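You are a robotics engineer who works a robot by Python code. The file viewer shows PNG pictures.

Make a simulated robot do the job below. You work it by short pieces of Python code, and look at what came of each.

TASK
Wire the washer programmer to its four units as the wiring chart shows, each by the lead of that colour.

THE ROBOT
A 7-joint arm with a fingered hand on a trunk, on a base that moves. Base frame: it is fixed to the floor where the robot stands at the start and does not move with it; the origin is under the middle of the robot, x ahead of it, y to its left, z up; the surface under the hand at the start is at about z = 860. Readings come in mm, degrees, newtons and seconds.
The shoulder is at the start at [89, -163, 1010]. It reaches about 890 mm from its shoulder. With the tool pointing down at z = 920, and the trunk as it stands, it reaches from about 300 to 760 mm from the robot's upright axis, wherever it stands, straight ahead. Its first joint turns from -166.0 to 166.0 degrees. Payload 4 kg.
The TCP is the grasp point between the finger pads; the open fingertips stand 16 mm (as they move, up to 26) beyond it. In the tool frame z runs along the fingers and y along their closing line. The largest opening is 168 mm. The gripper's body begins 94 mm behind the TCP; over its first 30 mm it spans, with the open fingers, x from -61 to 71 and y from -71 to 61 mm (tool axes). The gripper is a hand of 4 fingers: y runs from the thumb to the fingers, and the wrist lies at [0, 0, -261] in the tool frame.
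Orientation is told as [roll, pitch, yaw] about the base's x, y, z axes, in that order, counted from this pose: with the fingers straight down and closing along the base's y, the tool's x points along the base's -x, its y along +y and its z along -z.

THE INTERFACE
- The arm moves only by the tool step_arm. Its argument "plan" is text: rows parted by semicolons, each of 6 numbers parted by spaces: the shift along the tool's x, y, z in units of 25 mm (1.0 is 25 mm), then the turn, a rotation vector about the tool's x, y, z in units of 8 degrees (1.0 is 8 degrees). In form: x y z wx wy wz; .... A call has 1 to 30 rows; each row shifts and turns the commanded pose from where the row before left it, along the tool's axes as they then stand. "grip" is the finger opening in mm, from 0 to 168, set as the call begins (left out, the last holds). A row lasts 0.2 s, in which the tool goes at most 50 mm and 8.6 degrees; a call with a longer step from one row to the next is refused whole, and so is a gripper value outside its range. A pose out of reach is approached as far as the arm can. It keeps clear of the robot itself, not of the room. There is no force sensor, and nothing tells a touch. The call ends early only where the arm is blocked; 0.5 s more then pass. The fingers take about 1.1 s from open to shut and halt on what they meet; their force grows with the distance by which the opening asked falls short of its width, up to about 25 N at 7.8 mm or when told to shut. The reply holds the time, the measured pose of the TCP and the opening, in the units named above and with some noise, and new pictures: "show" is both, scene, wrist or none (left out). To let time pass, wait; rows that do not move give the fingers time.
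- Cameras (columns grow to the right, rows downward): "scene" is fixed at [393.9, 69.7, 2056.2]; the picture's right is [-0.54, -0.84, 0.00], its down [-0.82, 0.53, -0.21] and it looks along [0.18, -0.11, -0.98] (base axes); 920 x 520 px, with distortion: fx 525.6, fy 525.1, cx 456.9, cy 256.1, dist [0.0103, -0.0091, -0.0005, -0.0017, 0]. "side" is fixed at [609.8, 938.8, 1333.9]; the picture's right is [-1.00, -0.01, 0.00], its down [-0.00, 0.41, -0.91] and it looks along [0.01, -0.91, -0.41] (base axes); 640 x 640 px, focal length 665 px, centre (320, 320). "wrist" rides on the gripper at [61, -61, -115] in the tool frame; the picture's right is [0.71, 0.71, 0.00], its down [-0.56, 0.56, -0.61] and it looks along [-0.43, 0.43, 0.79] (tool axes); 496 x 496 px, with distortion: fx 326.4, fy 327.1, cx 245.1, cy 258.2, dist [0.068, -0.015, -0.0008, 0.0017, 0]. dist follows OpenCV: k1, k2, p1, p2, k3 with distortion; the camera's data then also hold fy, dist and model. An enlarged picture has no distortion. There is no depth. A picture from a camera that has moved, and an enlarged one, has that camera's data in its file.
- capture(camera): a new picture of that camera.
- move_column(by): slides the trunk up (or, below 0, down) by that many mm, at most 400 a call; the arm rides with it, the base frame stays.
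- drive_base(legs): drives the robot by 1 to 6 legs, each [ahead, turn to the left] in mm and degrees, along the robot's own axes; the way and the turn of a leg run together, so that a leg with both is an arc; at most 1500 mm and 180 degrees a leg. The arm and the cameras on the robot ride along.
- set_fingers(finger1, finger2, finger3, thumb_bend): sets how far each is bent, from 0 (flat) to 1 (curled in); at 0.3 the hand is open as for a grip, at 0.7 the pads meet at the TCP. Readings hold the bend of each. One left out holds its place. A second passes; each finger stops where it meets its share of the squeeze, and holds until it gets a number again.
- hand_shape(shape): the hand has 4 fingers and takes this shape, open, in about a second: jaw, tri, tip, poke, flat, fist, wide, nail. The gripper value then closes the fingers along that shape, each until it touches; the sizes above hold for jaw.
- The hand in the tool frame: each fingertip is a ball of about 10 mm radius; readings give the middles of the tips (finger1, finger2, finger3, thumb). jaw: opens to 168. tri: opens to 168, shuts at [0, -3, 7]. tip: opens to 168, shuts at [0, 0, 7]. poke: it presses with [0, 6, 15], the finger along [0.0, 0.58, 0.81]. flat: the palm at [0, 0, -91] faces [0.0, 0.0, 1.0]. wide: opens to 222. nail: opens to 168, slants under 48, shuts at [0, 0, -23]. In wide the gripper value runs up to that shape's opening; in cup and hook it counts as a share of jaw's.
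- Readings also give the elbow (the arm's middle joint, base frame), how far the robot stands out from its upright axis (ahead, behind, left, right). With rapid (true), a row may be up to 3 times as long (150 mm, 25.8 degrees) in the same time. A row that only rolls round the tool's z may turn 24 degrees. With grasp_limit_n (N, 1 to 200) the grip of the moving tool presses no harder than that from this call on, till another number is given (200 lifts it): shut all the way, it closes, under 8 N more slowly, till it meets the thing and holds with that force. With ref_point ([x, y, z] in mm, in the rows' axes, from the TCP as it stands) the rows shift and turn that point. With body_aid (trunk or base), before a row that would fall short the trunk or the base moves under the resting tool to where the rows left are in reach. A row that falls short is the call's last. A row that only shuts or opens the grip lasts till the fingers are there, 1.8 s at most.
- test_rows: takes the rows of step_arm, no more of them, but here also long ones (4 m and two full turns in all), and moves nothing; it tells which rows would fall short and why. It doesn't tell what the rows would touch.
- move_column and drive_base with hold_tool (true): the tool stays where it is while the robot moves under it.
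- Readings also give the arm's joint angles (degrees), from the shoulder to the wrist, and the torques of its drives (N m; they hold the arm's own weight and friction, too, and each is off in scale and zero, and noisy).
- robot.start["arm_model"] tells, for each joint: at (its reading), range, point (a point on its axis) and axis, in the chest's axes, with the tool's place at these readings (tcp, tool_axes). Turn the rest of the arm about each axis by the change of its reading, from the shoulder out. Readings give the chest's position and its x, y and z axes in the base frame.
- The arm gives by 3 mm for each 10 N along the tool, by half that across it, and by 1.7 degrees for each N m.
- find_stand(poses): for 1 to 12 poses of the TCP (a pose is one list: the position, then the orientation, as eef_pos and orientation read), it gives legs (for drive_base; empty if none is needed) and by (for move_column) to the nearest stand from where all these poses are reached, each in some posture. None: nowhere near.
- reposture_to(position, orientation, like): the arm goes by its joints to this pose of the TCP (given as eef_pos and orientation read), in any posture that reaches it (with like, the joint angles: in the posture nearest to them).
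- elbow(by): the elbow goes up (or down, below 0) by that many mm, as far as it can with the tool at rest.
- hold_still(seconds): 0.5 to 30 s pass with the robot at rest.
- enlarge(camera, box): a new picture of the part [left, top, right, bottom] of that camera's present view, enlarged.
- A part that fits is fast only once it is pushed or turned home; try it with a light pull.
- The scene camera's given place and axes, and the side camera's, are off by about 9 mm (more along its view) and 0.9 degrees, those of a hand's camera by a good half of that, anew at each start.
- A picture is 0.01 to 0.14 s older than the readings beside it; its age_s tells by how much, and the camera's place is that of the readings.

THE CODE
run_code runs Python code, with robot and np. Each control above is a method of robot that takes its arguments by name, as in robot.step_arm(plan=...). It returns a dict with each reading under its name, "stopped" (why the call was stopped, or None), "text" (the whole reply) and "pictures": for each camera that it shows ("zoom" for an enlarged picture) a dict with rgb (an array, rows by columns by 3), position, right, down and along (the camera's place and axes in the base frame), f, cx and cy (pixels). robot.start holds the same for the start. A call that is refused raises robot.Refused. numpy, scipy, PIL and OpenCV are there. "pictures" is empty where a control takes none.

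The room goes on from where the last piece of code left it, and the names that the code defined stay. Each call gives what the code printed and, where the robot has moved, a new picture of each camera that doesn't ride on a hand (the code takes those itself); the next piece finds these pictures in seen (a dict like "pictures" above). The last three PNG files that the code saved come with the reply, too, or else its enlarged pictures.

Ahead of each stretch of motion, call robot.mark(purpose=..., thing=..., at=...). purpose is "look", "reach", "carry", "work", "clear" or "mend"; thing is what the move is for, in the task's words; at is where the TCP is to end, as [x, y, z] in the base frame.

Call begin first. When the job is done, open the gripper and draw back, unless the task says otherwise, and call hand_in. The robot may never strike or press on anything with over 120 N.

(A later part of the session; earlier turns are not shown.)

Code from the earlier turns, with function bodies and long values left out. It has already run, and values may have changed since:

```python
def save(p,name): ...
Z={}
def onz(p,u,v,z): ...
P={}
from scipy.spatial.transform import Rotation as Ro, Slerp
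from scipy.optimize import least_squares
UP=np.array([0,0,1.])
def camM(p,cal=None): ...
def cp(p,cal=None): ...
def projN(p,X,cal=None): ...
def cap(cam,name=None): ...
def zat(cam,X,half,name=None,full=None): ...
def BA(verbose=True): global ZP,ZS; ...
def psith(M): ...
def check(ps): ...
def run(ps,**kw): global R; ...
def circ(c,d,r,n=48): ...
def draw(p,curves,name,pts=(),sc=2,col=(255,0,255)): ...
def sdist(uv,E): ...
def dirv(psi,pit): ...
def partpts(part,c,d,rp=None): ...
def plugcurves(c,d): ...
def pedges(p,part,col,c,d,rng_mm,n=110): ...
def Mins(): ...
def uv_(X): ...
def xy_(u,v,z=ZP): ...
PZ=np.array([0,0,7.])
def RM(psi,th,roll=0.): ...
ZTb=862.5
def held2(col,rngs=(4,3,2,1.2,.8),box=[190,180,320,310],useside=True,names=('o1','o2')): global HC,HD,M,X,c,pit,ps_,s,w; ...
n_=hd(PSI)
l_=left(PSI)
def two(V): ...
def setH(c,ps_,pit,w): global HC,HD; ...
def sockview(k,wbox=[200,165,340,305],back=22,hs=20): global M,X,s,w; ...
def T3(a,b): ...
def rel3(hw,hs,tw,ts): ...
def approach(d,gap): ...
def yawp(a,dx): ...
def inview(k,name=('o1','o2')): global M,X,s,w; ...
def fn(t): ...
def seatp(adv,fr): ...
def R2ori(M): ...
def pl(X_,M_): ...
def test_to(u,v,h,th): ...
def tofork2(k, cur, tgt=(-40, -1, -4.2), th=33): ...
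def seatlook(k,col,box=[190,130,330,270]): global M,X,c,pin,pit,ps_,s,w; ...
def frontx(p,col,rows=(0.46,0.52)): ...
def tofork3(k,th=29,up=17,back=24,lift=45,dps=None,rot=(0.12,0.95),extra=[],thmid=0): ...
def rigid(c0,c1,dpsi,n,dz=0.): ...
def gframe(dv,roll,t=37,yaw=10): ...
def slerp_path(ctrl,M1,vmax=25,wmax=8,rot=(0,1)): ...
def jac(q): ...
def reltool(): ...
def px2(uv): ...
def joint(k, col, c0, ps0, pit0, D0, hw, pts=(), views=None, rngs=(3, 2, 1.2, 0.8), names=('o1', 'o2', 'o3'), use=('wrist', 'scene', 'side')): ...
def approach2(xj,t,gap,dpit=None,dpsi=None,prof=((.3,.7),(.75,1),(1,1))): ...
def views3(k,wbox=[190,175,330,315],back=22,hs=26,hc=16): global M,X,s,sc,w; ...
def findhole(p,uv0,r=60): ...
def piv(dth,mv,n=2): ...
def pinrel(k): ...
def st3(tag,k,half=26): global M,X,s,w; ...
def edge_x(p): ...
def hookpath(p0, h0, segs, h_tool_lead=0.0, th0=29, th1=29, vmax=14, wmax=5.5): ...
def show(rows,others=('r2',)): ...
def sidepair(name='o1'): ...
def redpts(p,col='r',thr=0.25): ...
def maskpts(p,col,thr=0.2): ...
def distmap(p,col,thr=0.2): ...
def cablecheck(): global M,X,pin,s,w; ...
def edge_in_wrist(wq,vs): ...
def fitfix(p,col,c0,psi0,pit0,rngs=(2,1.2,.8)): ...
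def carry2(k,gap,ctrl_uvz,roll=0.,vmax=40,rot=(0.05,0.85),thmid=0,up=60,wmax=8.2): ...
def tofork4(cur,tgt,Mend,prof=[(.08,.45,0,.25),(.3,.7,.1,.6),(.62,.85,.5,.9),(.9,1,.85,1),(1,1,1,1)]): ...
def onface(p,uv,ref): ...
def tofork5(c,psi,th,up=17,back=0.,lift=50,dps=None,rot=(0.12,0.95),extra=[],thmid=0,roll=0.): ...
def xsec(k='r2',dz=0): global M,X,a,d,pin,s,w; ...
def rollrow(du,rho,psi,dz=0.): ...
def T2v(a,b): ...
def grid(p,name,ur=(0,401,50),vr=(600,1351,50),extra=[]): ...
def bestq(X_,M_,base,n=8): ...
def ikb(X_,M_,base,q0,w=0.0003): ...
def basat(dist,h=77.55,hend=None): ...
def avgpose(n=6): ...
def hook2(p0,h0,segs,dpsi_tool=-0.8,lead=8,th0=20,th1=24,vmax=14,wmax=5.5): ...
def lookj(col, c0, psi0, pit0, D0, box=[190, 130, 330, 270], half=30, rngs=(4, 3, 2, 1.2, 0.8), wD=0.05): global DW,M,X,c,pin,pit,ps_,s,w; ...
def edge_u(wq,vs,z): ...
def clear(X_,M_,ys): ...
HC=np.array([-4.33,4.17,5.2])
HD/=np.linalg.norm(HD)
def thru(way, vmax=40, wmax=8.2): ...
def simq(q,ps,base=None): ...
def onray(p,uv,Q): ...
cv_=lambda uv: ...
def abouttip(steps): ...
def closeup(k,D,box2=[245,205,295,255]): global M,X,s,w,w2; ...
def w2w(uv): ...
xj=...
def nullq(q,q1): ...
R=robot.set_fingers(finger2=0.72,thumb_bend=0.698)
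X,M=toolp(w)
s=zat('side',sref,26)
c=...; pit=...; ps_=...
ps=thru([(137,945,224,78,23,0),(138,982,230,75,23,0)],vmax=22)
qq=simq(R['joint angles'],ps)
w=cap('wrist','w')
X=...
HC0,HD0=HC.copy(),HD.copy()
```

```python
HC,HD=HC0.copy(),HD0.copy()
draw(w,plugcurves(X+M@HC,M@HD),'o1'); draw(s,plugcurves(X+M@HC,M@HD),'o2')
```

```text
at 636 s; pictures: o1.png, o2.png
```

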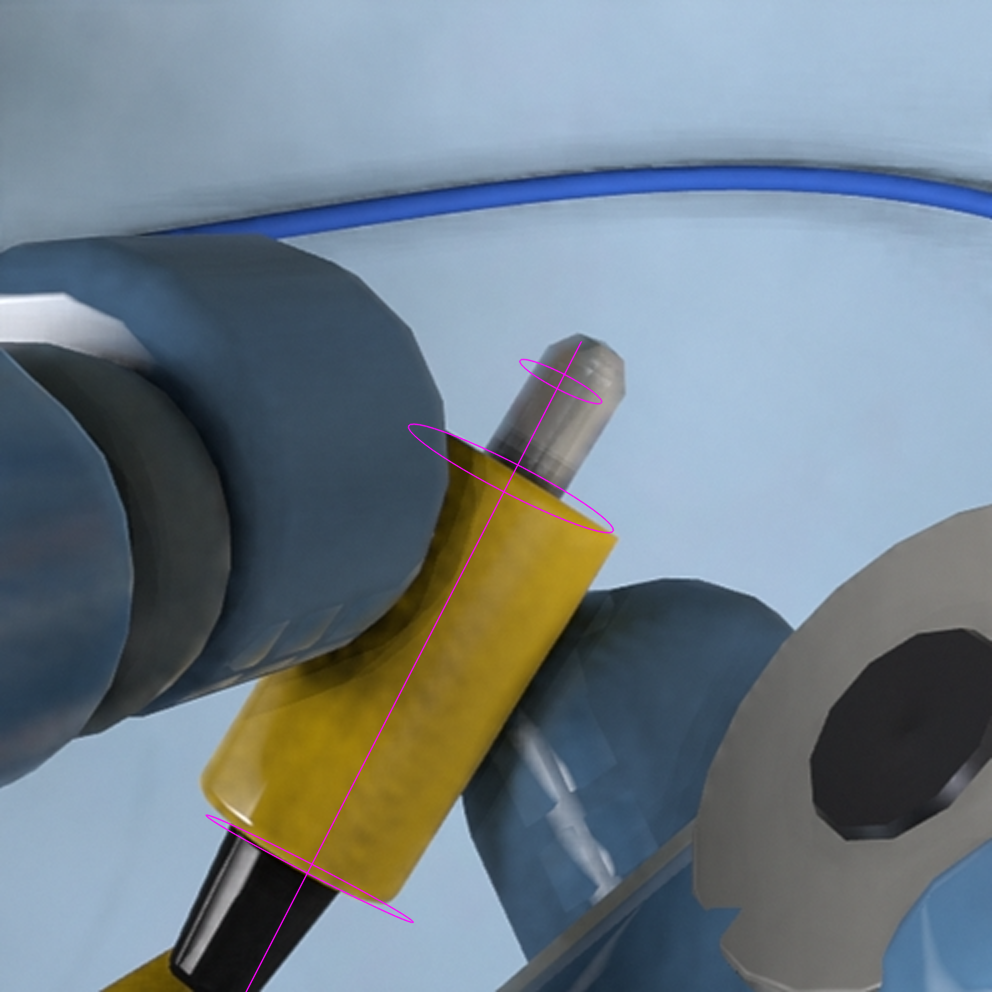

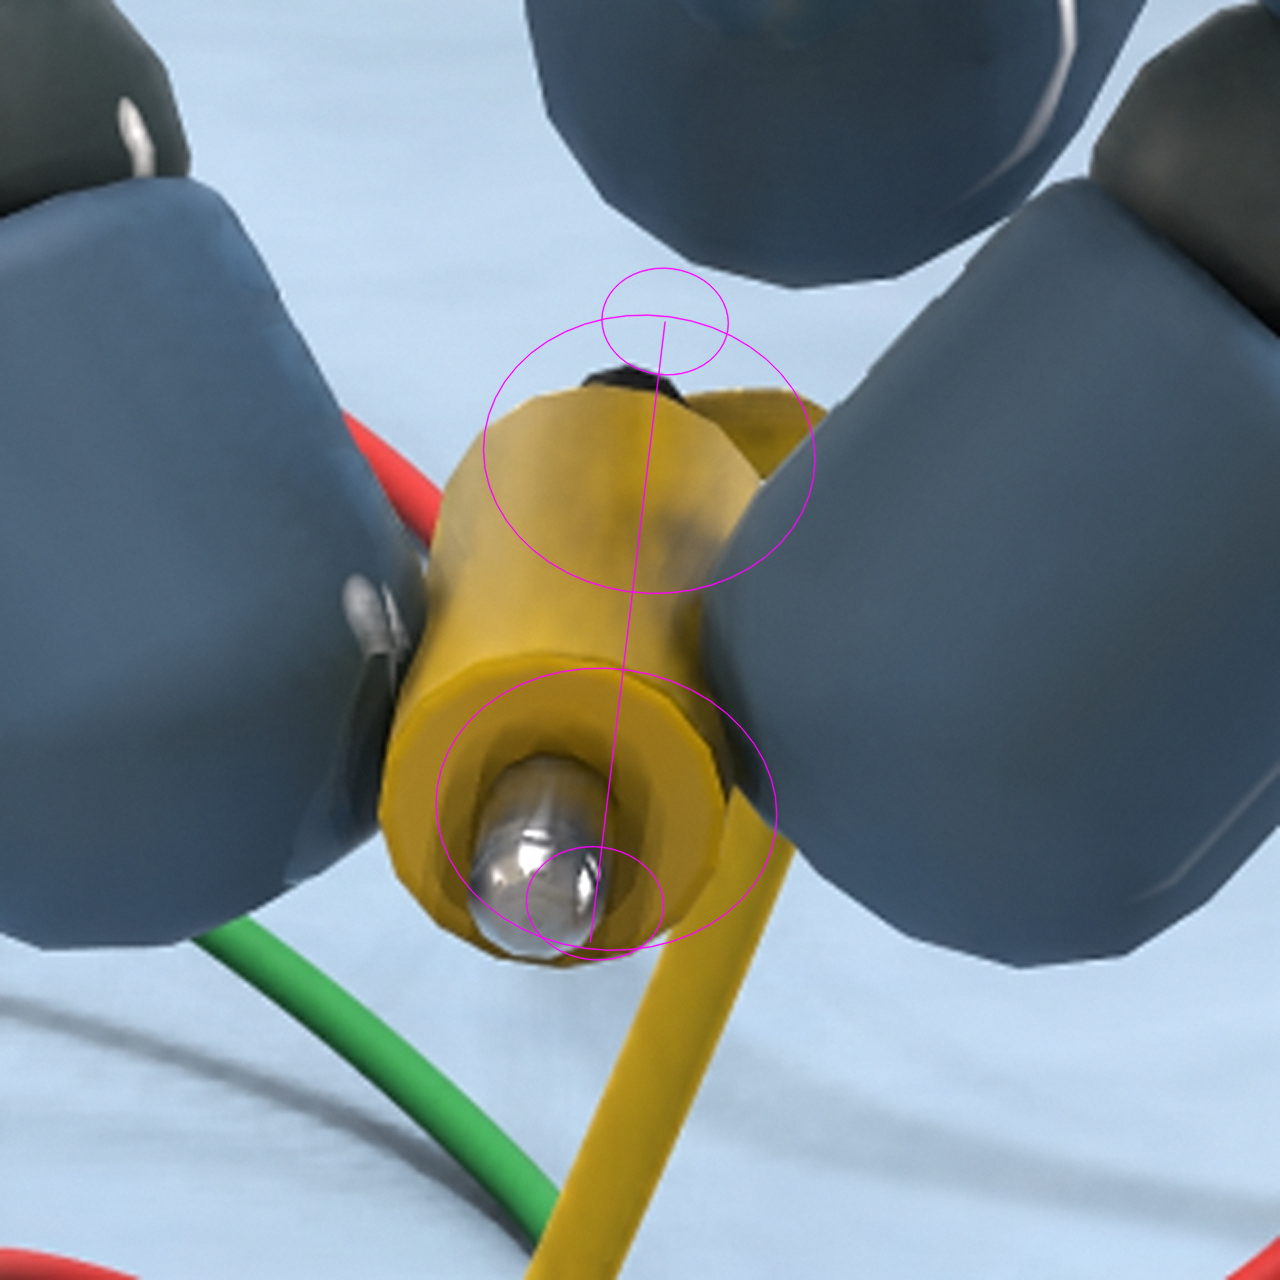

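```python
d=M@HD
def fit2(c0,ps0,pit0,pts,wbody=True,rngs=(2,1.2,.8),prior=0.3):
    # wrist edges + marked points; side view has a free shift
    x=np.r_[c0,ps0,pit0,0,0,0]; x0=x.copy(); V=dict(wrist=w,side=s)
    for rg in rngs:
        E,sc_=pedges(w,'body','y',x[:3],dirv(x[3],x[4]),rg)
        def f(x):
            d=dirv(x[3],x[4]); r=[sdist(projN(w,partpts('body',x[:3],d)),E)/sc_]
            for cam,al,uv in pts:
                p=V[cam]; q=x[:3]+d*al-(x[5:8] if cam=='side' else 0)
                r+=[(projN(p,q)[0]-px2(uv))/(p['f']/np.linalg.norm(q-camM(p)[1]))]*12
            return np.concatenate(r+[(x-x0)*[.02,.02,.02,.005,.005,prior,prior,prior]])
        sol=least_squares(f,x,loss='soft_l1',f_scale=0.3,x_scale=[1,1,1,3,3,1,1,1]); x=sol.x
    d=dirv(x[3],x[4]); draw(w,plugcurves(x[:3],d),'o1'); draw(s,plugcurves(x[:3]-x[5:8],d),'o2'); print(x.round(1),np.median(np.abs(sol.fun)))
    return x
x=fit2(c,ps_,pit,[('side',12.8,(553,808)),('side',22.4,(533,912)),('side',-12.8,(605,533)),('wrist',22.4,(603,345))])
setH(x[:3],x[3],x[4],w)
```

```text
[ 570.   261.9 1090.8   82.    -5.9   -1.2    0.3   -0.6] 0.09784062150680795
HC [-4.28  2.65  7.07] HD [ 0.87 -0.12  0.48] yaw rel 7.1 tilt rel 29.0
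at 636 s; pictures: o1.png, o2.png
```

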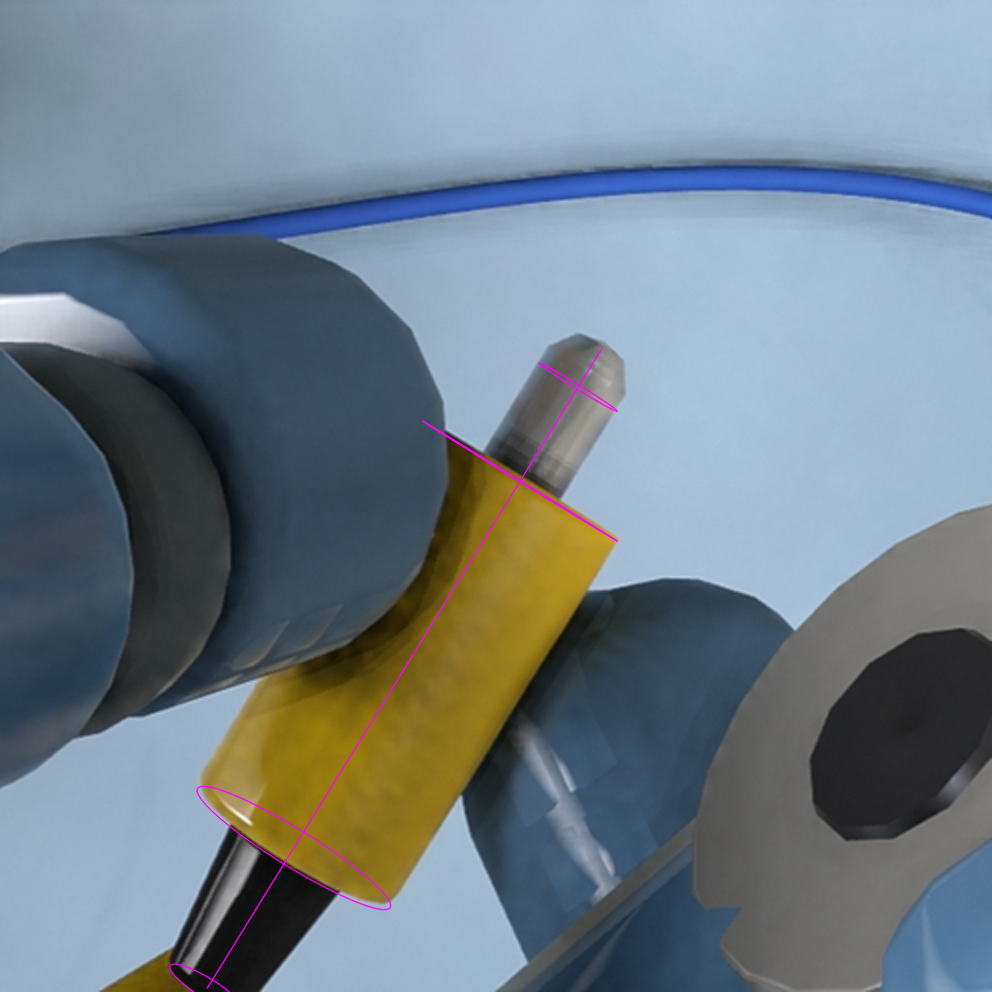

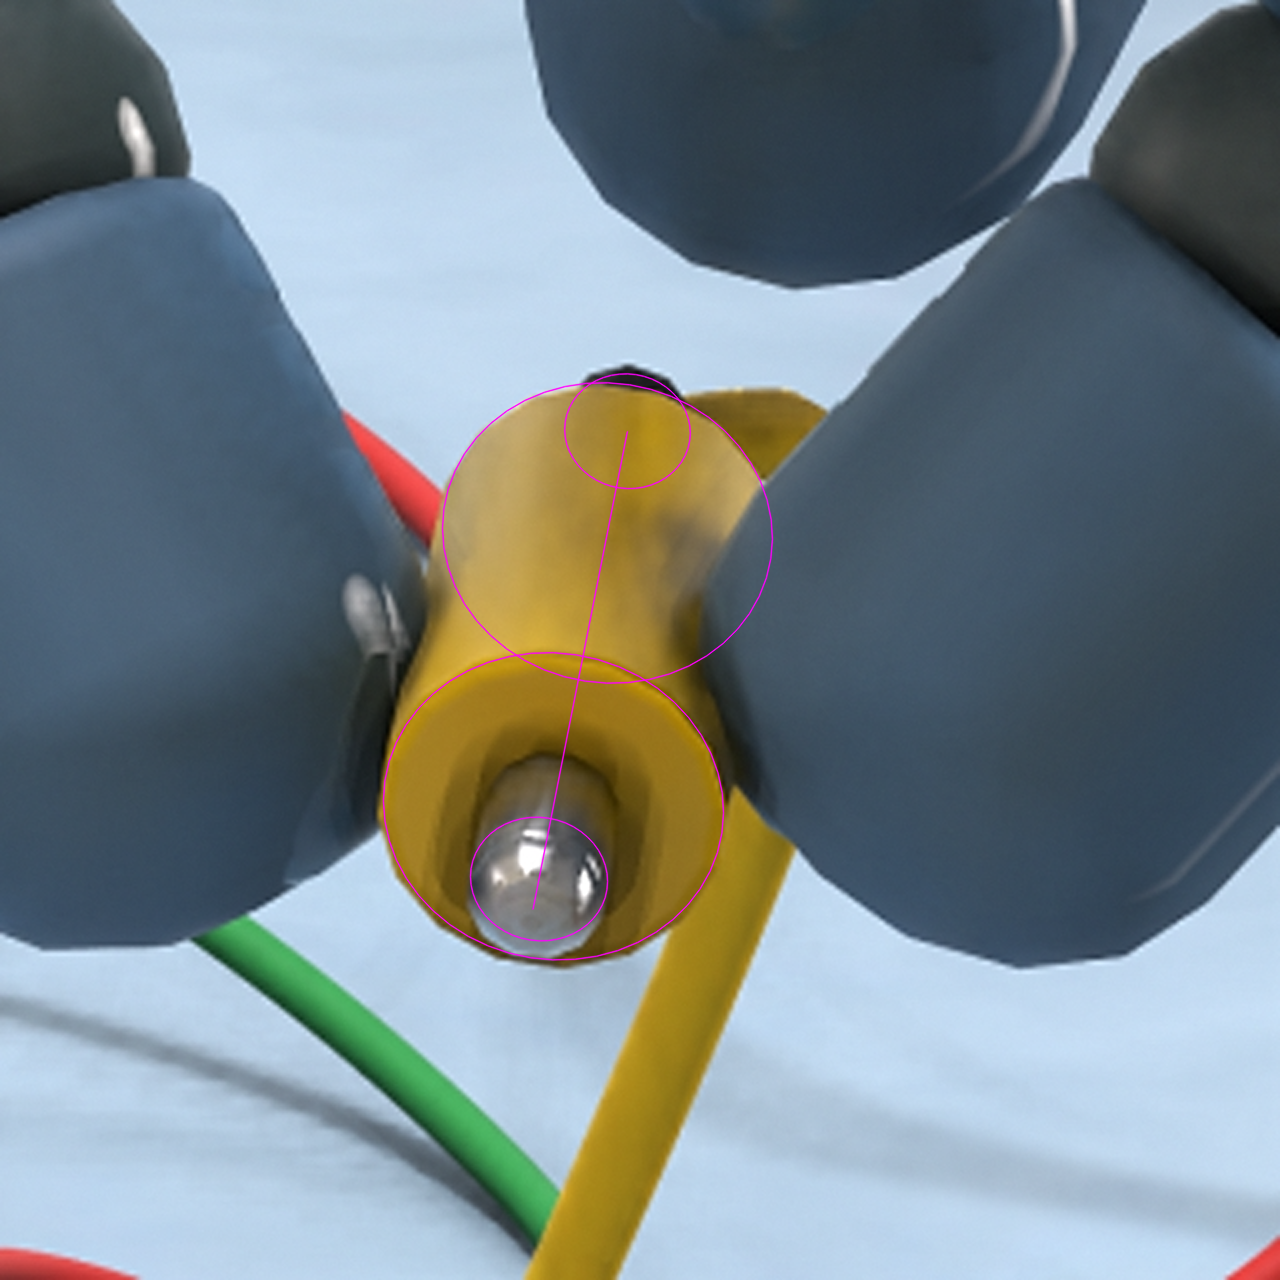

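```python
Mi=(Ro.from_rotvec(-l_*np.radians(5.))*Ro.from_rotvec(UP*np.radians(2.))).as_matrix()@Mins()
Xe=P['A']-n_*22-Mi@(HC+HD*22.4)
g=least_squares(lambda a:Ro.from_matrix(RM(*a).T@Mi).as_rotvec(),[*psith(Mi),0]).x; print(g, Mi@HD)
pe=Xe+Mi@PZ; ue,ve=uv_(pe); ze=pe[2]-ZTb; print(ue,ve,ze)
ps=thru([(170,925,205,58,24,0),(230,845,160,22,27,0),(ue-55,ve+22,ze+50,g[0]+8,g[1]-1,g[2]),(ue,ve,ze,*g)],vmax=32)
print(len(ps),check(ps)); qq=simq(R['joint angles'],ps); print(qq.round(0))
y2=xy_(70,750,ZP)
print([round(np.linalg.norm(X_+M_@(HC-HD*23)-y2)) for X_,M_ in ps])
```

```text
[-17.57  34.02   0.08] [ 0.98 -0.18  0.09]
345.1237808513837 758.2550941696755 41.21756896295915
15 every row is in reach
fingertips at the last pose, as now bent (base frame): [[673.0, 21.0, 939.0], [718.0, -11.0, 901.0], [687.0, 16.0, 915.0], [725.0, 17.0, 903.0]]
[[ 57. -41.  -0. 103. -54.  62.  62.   0.]
 [ 59. -40.  -1. 107. -48.  59.  60.   0.]
 [ 61. -39.  -2. 110. -43.  56.  60.   0.]
 [ 62. -39.  -3. 112. -38.  53.  60.   0.]
 [ 62. -38.  -3. 115. -33.  49.  62.   0.]
 [ 62. -37.  -4. 117. -28.  46.  64.   0.]
 [ 62. -37.  -4. 119. -24.  42.  67.   0.]
 [ 61. -36.  -3. 121. -19.  37.  70.   0.]
 [ 60. -35.  -2. 124. -15.  31.  73.   0.]
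 [ 59. -34.  -1. 126. -11.  25.  78.   0.]
 [ 58. -33.   2. 128.  -6.  19.  82.   0.]
 [ 56. -32.   6. 128.  -3.  13.  86.   0.]
 [ 54. -30.  12. 125.  -1.   9.  89.   0.]
 [ 53. -29.  19. 121.   1.   6.  91.   0.]
 [ 52. -28.  22. 119.   1.   5.  92.   0.]]
[301, 280, 263, 250, 240, 231, 224, 218, 212, 208, 207, 213, 225, 241, 251]
at 636 s; pictures: scene, side
```

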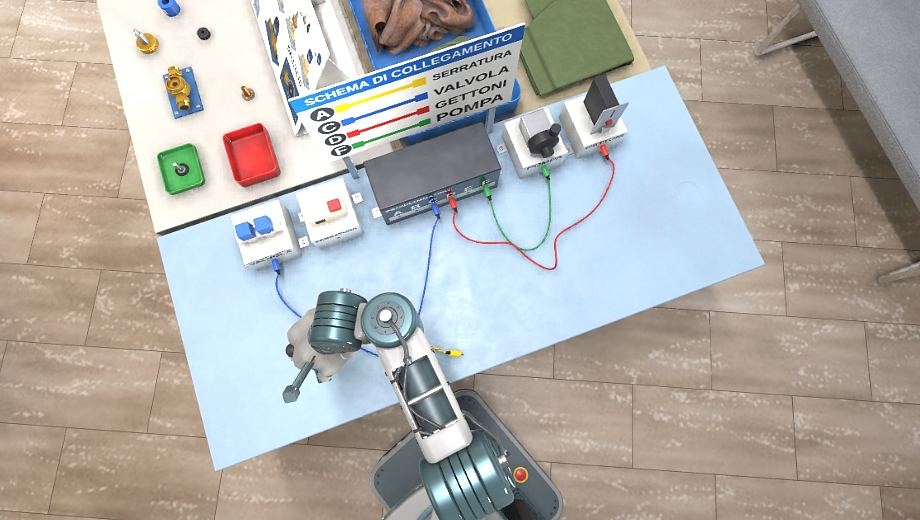

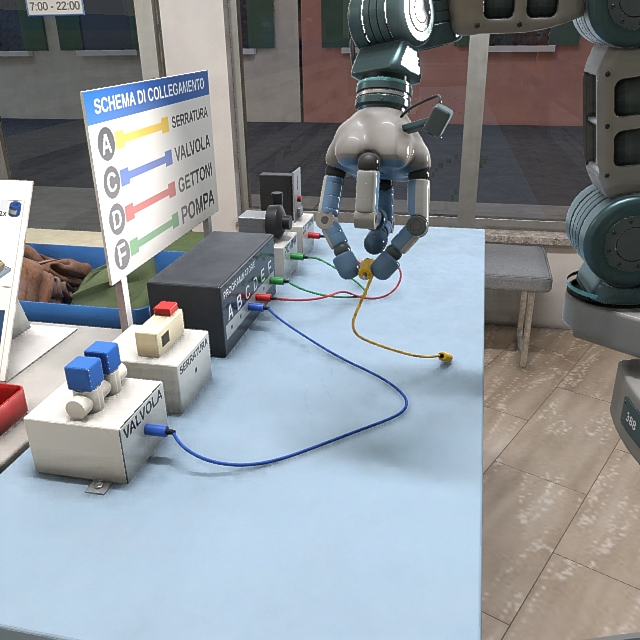

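```python
ps=thru([(190,930,210,56,24,0),(265,850,165,20,27,0),(ue-38,ve+24,ze+58,g[0]+8,g[1]-1,g[2]),(ue-14,ve+4,ze+14,g[0]+1,g[1],g[2]),(ue,ve,ze,*g)],vmax=30)
print(len(ps),check(ps)); qq=simq(R['joint angles'],ps); print(qq[-1].round(0))
print([round(np.linalg.norm(X_+M_@(HC-HD*23)-y2)) for X_,M_ in ps])
robot.mark(purpose='carry',thing='yellow plug to socket A',at=ps[-1][0].round(0).tolist())
run(ps)
R=robot.hold_still(seconds=0.5); print(R['eef_pos'],R['fingertips'],R['joint torques'])
sockview('A'); p=zat('side',xy_(200,760,ZTb+20),150,'sd')
```

```text
15 every row is in reach
fingertips at the last pose, as now bent (base frame): [[673.0, 21.0, 938.0], [719.0, -11.0, 901.0], [687.0, 16.0, 915.0], [726.0, 17.0, 903.0]]
[ 53. -29.  22. 119.   1.   5.  92.   0.]
[305, 292, 281, 271, 264, 259, 253, 248, 242, 236, 232, 231, 233, 242, 251]
t 639.2 pos [720.8, 6.0, 908.2] err [0.53, 2.05, -1.32] [0.18, 0.28, -0.02] q [51.9, -28.2, 21.5, 118.2, 1.3, 6.5, 92.1] stopped None
[720.8, 6.0, 908.3] [[-23.1, 0.4, -52.2], [0.5, 17.0, 9.8], [-24.1, -0.3, -24.7], [-0.4, -12.0, 6.3]] [-0.15, 0.44, -11.39, -4.71, 0.06, -1.12, 0.08]
at 640 s; pictures: scene, side, o1.png, o2.png, sd.png
```

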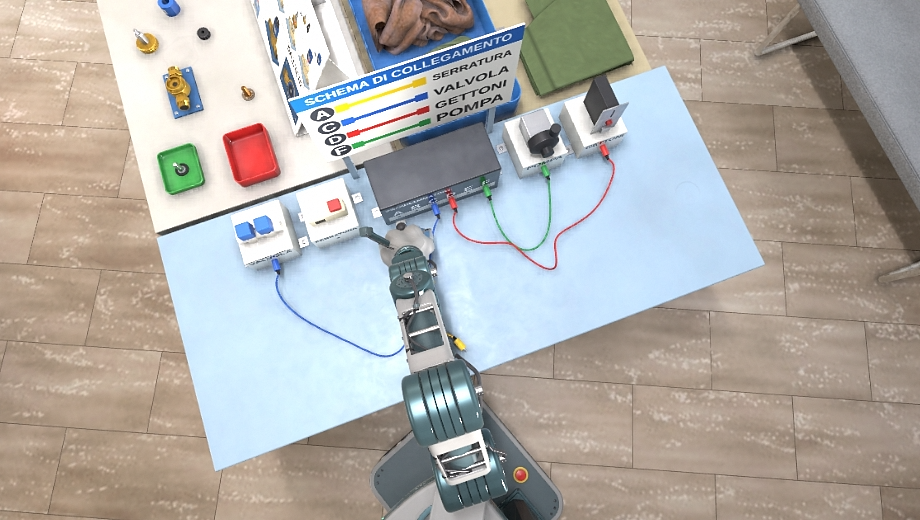

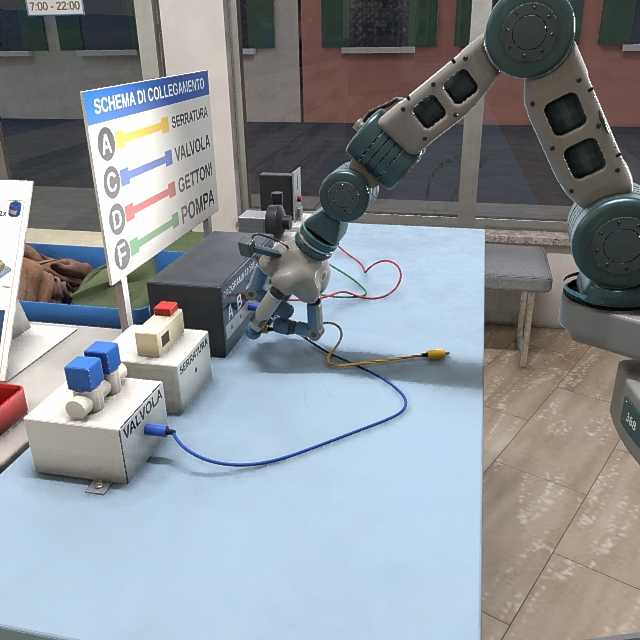

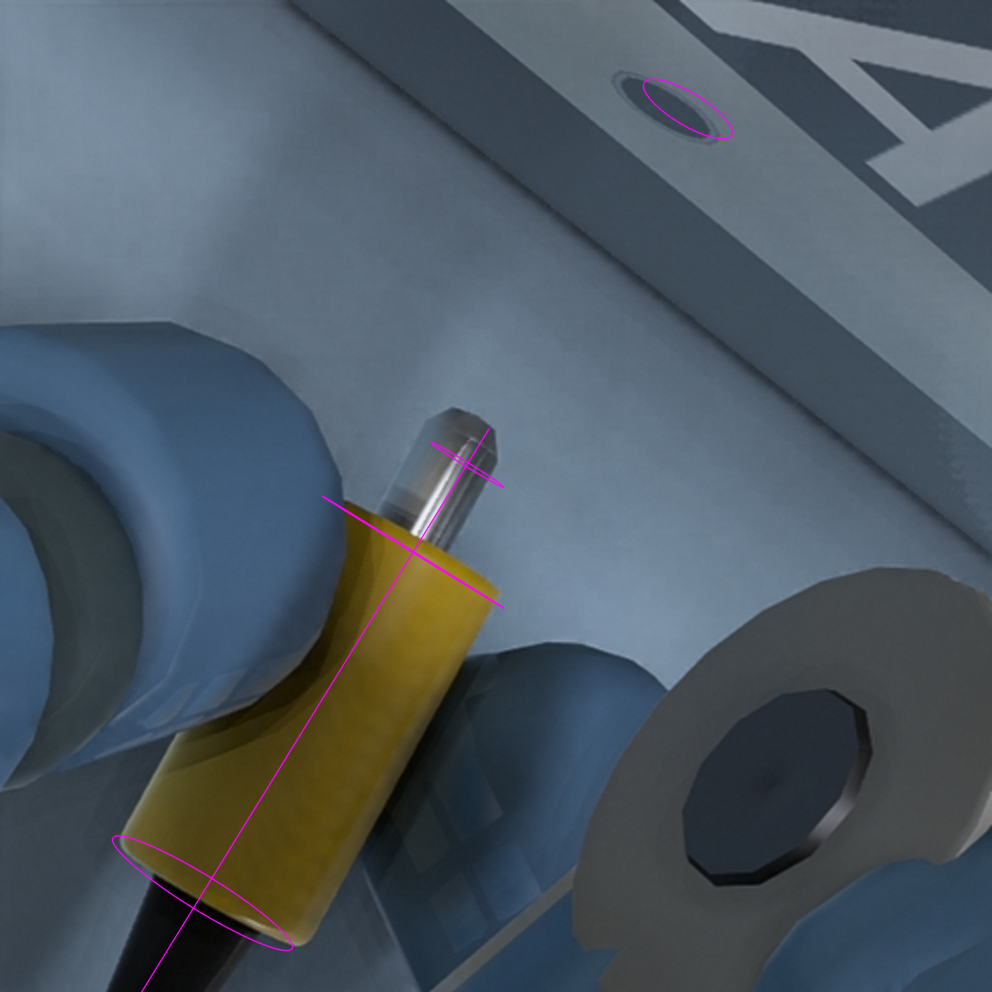

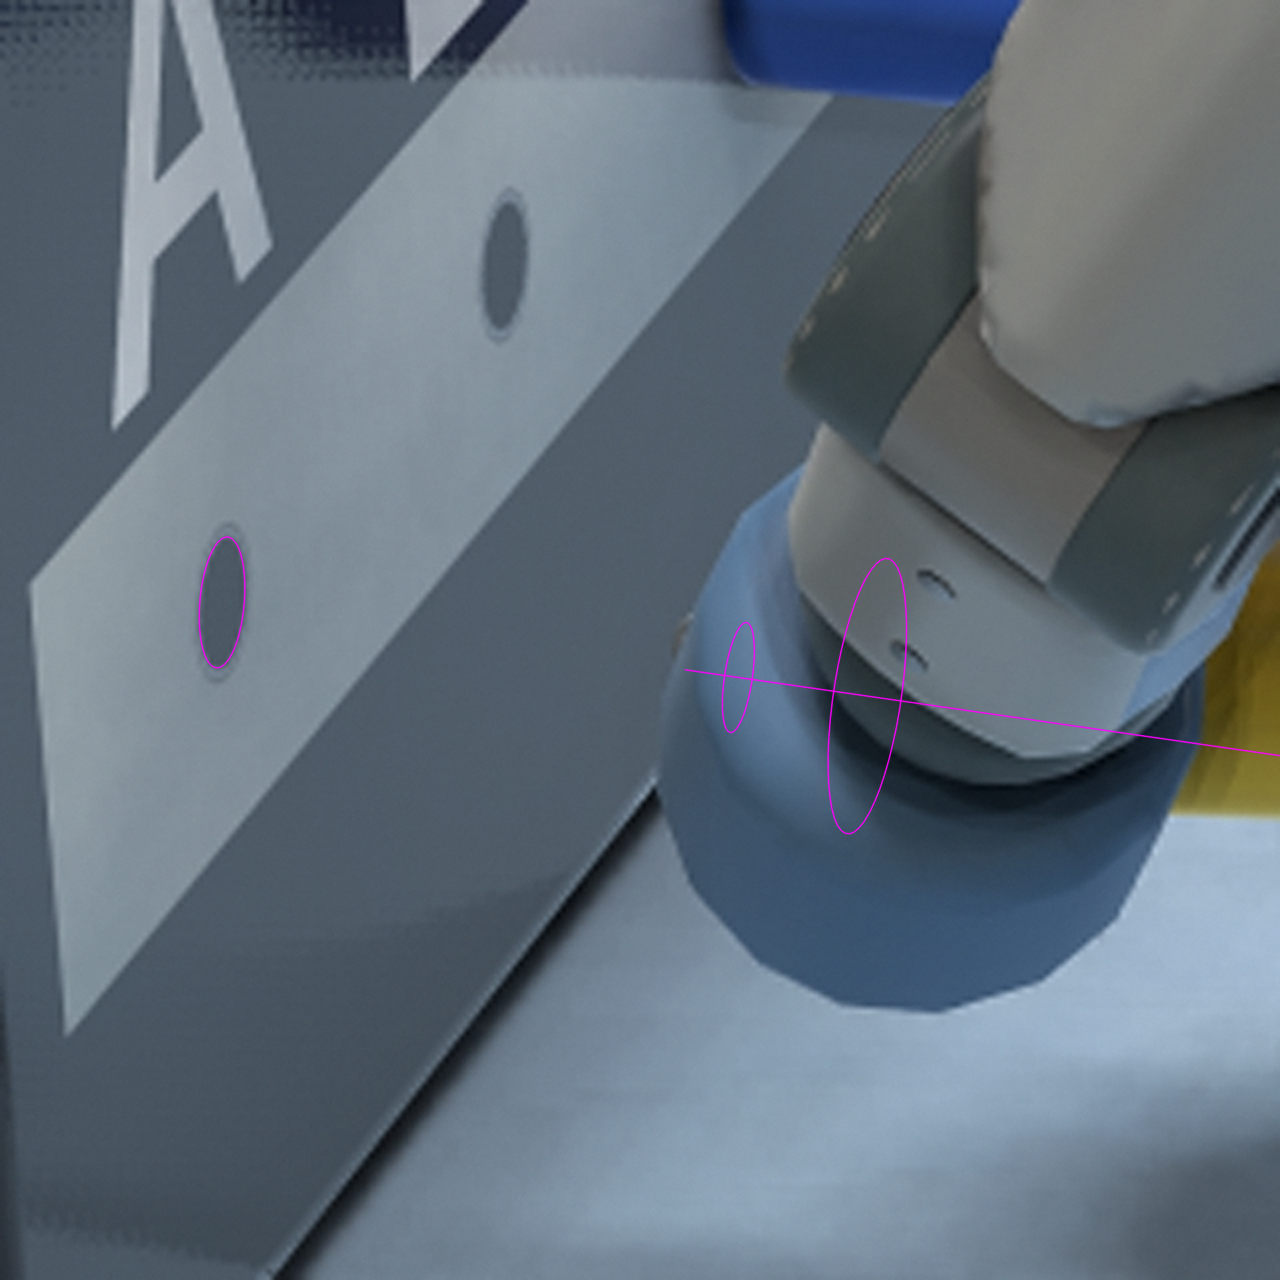

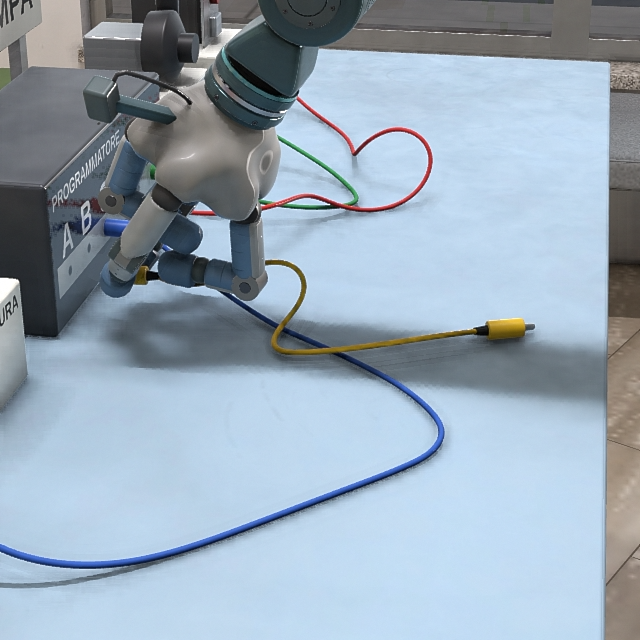

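```python
TQb=np.mean([robot.capture(camera='wrist')['joint torques'] for i in range(3)],axis=0) if 'joint torques' in robot.capture(camera='wrist') else np.array(R['joint torques']); print(TQb)
s=zat('side',P['A']-n_*34,26); cc=X+M@HC
draw(s,plugcurves(cc,M@HD)+[circ(P['A'],n_,3.2)],'o2')
```

```text
[ -0.15   0.44 -11.39  -4.71   0.06  -1.12   0.08]
at 640 s; pictures: o2.png
```

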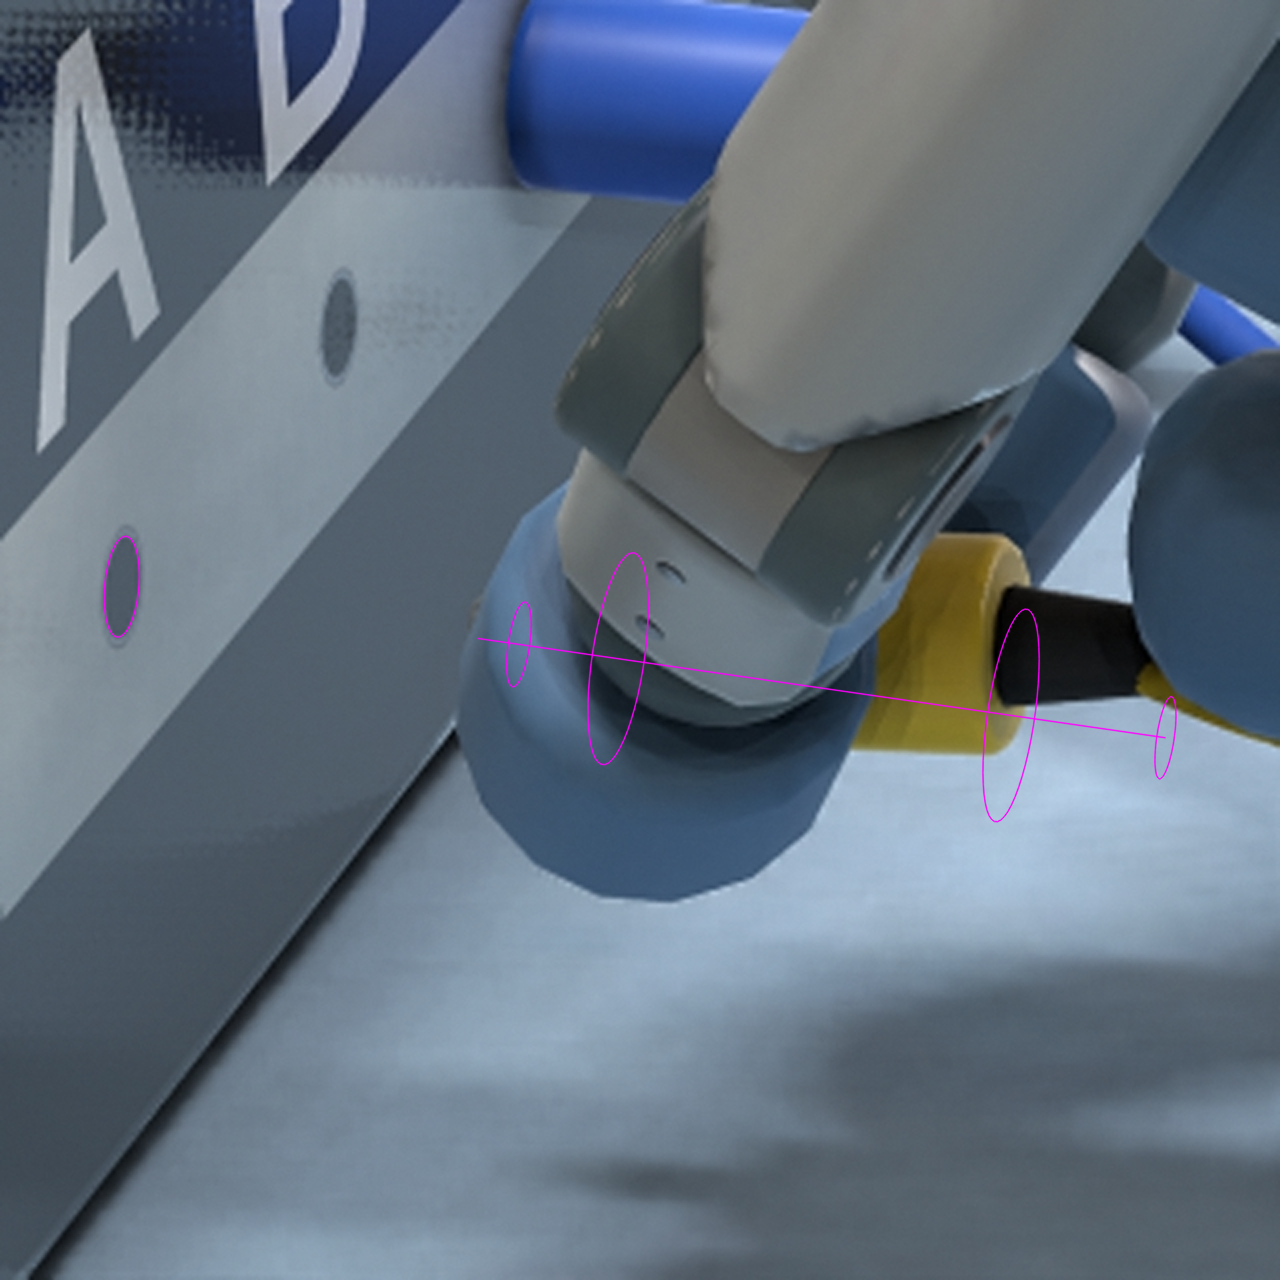

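```python
xj,t=joint('A','y',X+M@HC,-10,0,[0,0,0],(667,107),pts=[('wrist',22.4,(476,416)),('side',-12.8,(1003,644))],views=dict(wrist=w,side=s),use=('wrist','side'))
setH(xj[:3]+xj[5:8],xj[3],xj[4],w); print(psith(M))
```

```text
[('wrist', 84), ('side', 25)] res 0.05 psi -11.3 pit -3.6 tip-hole -23.22 -0.74 -1.76 D [ 0.   0.3 -2. ]
Traceback (most recent call last):
  File "code470", line 1, in <module>
    xj,t=joint('A','y',X+M@HC,-10,0,[0,0,0],(667,107),pts=[('wrist',22.4,(476,416)),('side',-12.8,(1003,644))],views=dict(wrist=w,side=s),use=('wrist','side'))
         ~~~~~^^^^^^^^^^^^^^^^^^^^^^^^^^^^^^^^^^^^^^^^^^^^^^^^^^^^^^^^^^^^^^^^^^^^^^^^^^^^^^^^^^^^^^^^^^^^^^^^^^^^^^^^^^^^^^^^^^^^^^^^^^^^^^^^^^^^^^^^^^^^^^^^^
  File "code299", line 18, in joint
    for cam,nm in zip(('wrist','side','scene'),names): draw(V[cam],plugcurves(x[:3]+sh(cam,x),d)+[circ(P[k]+sh(cam,x),n_,3.2)],nm)
                                                            ~^^^^^
KeyError: 'scene'
at 640 s; pictures: o1.png, o2.png
```

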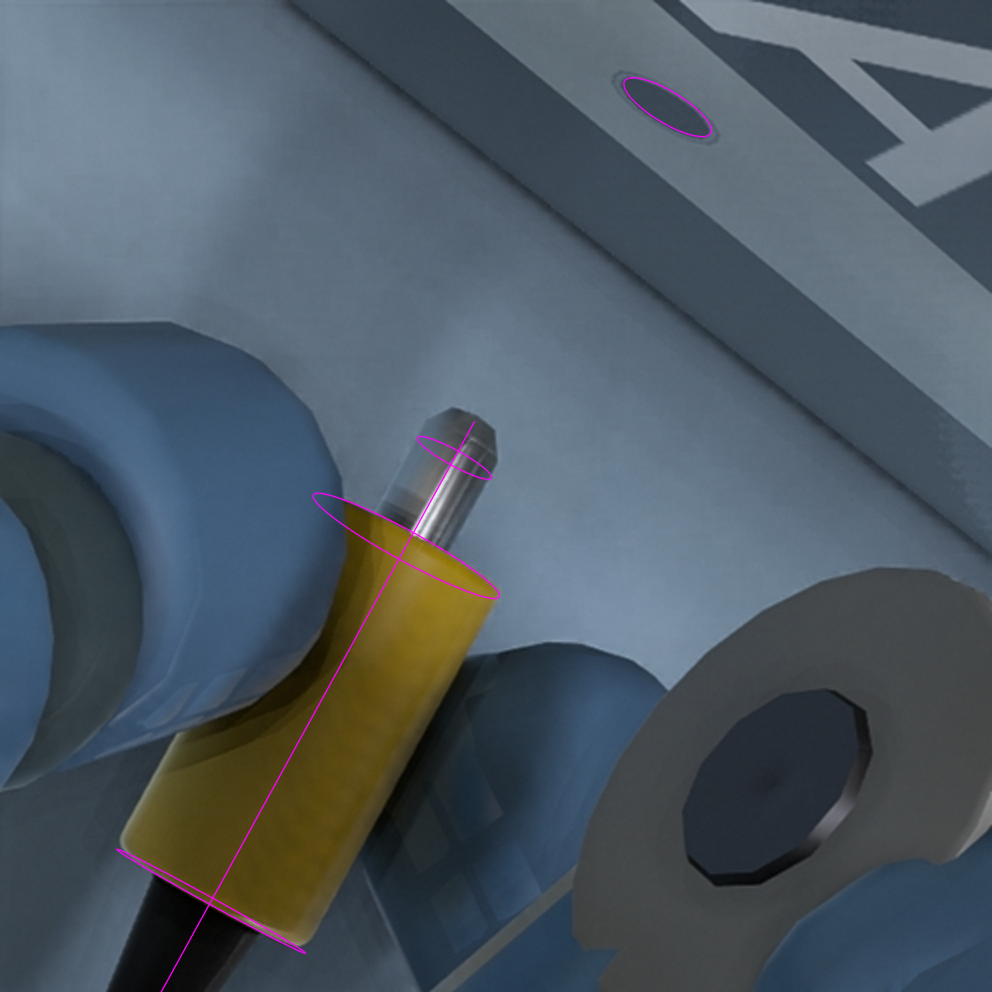

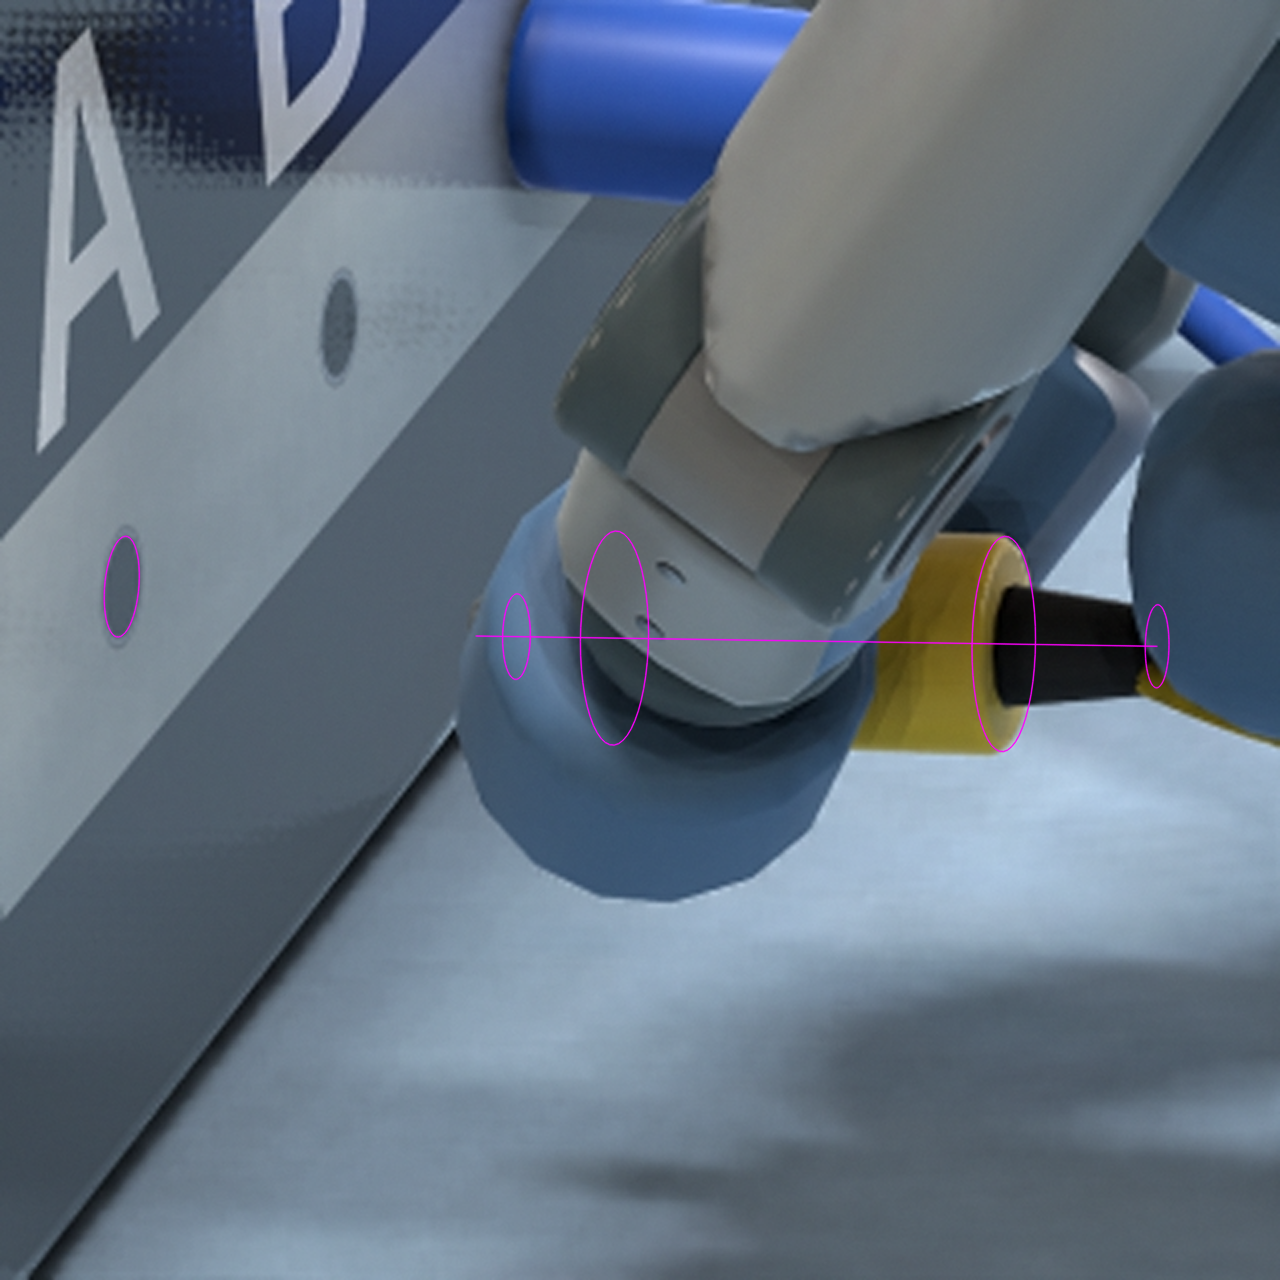

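```python
xj,t=joint('A','y',X+M@HC,-10,0,[0,0,0],(667,107),pts=[('wrist',22.4,(476,416)),('side',-12.8,(1003,644))],views=dict(wrist=w,side=s),use=('wrist','side'),names=None)
setH(xj[:3]+xj[5:8],xj[3],xj[4],w); print(psith(M)); D=xj[5:8]
ps,mv=approach2(xj,t,3.2,dpit=xj[4],dpsi=0.3); print(mv@n_,mv@l_,mv[2],psith(ps[-1][1]))
robot.mark(purpose='work',thing='yellow plug into socket A',at=ps[-1][0].round(0).tolist())
run(ps); R=robot.hold_still(seconds=0.5); print(R['eef_pos'],R['fingertips'],R['joint torques'])
closeup('A',D); save(w,'w.png')
```

```text
[('wrist', 84), ('side', 25)] res 0.05 psi -11.3 pit -3.6 tip-hole -23.22 -0.74 -1.76 D [ 0.   0.3 -2. ]
HC [-3.56  2.1   6.04] HD [ 0.79 -0.11  0.6 ] yaw rel 6.3 tilt rel 37.3
(np.float64(-17.643742362507282), np.float64(33.70427759583953))
20.017766904621897 0.7441136596923372 1.7623727786468635 (np.float64(-17.255641868408258), np.float64(37.580423679357935))
t 641.2 pos [738.7, 3.3, 908.9] err [-0.79, 2.93, -0.98] [0.12, 0.05, -0.18] q [51.6, -27.9, 23.7, 117.2, 1.0, 1.4, 92.0] stopped None
[738.6, 3.3, 908.8] [[-23.1, 0.4, -52.2], [0.5, 17.0, 9.8], [-24.1, -0.3, -24.7], [-0.4, -12.0, 6.3]] [-0.19, 0.26, -11.92, -4.58, 0.06, -1.28, 0.07]
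at 642 s; pictures: scene, side, o1.png, o2.png, w.png
```

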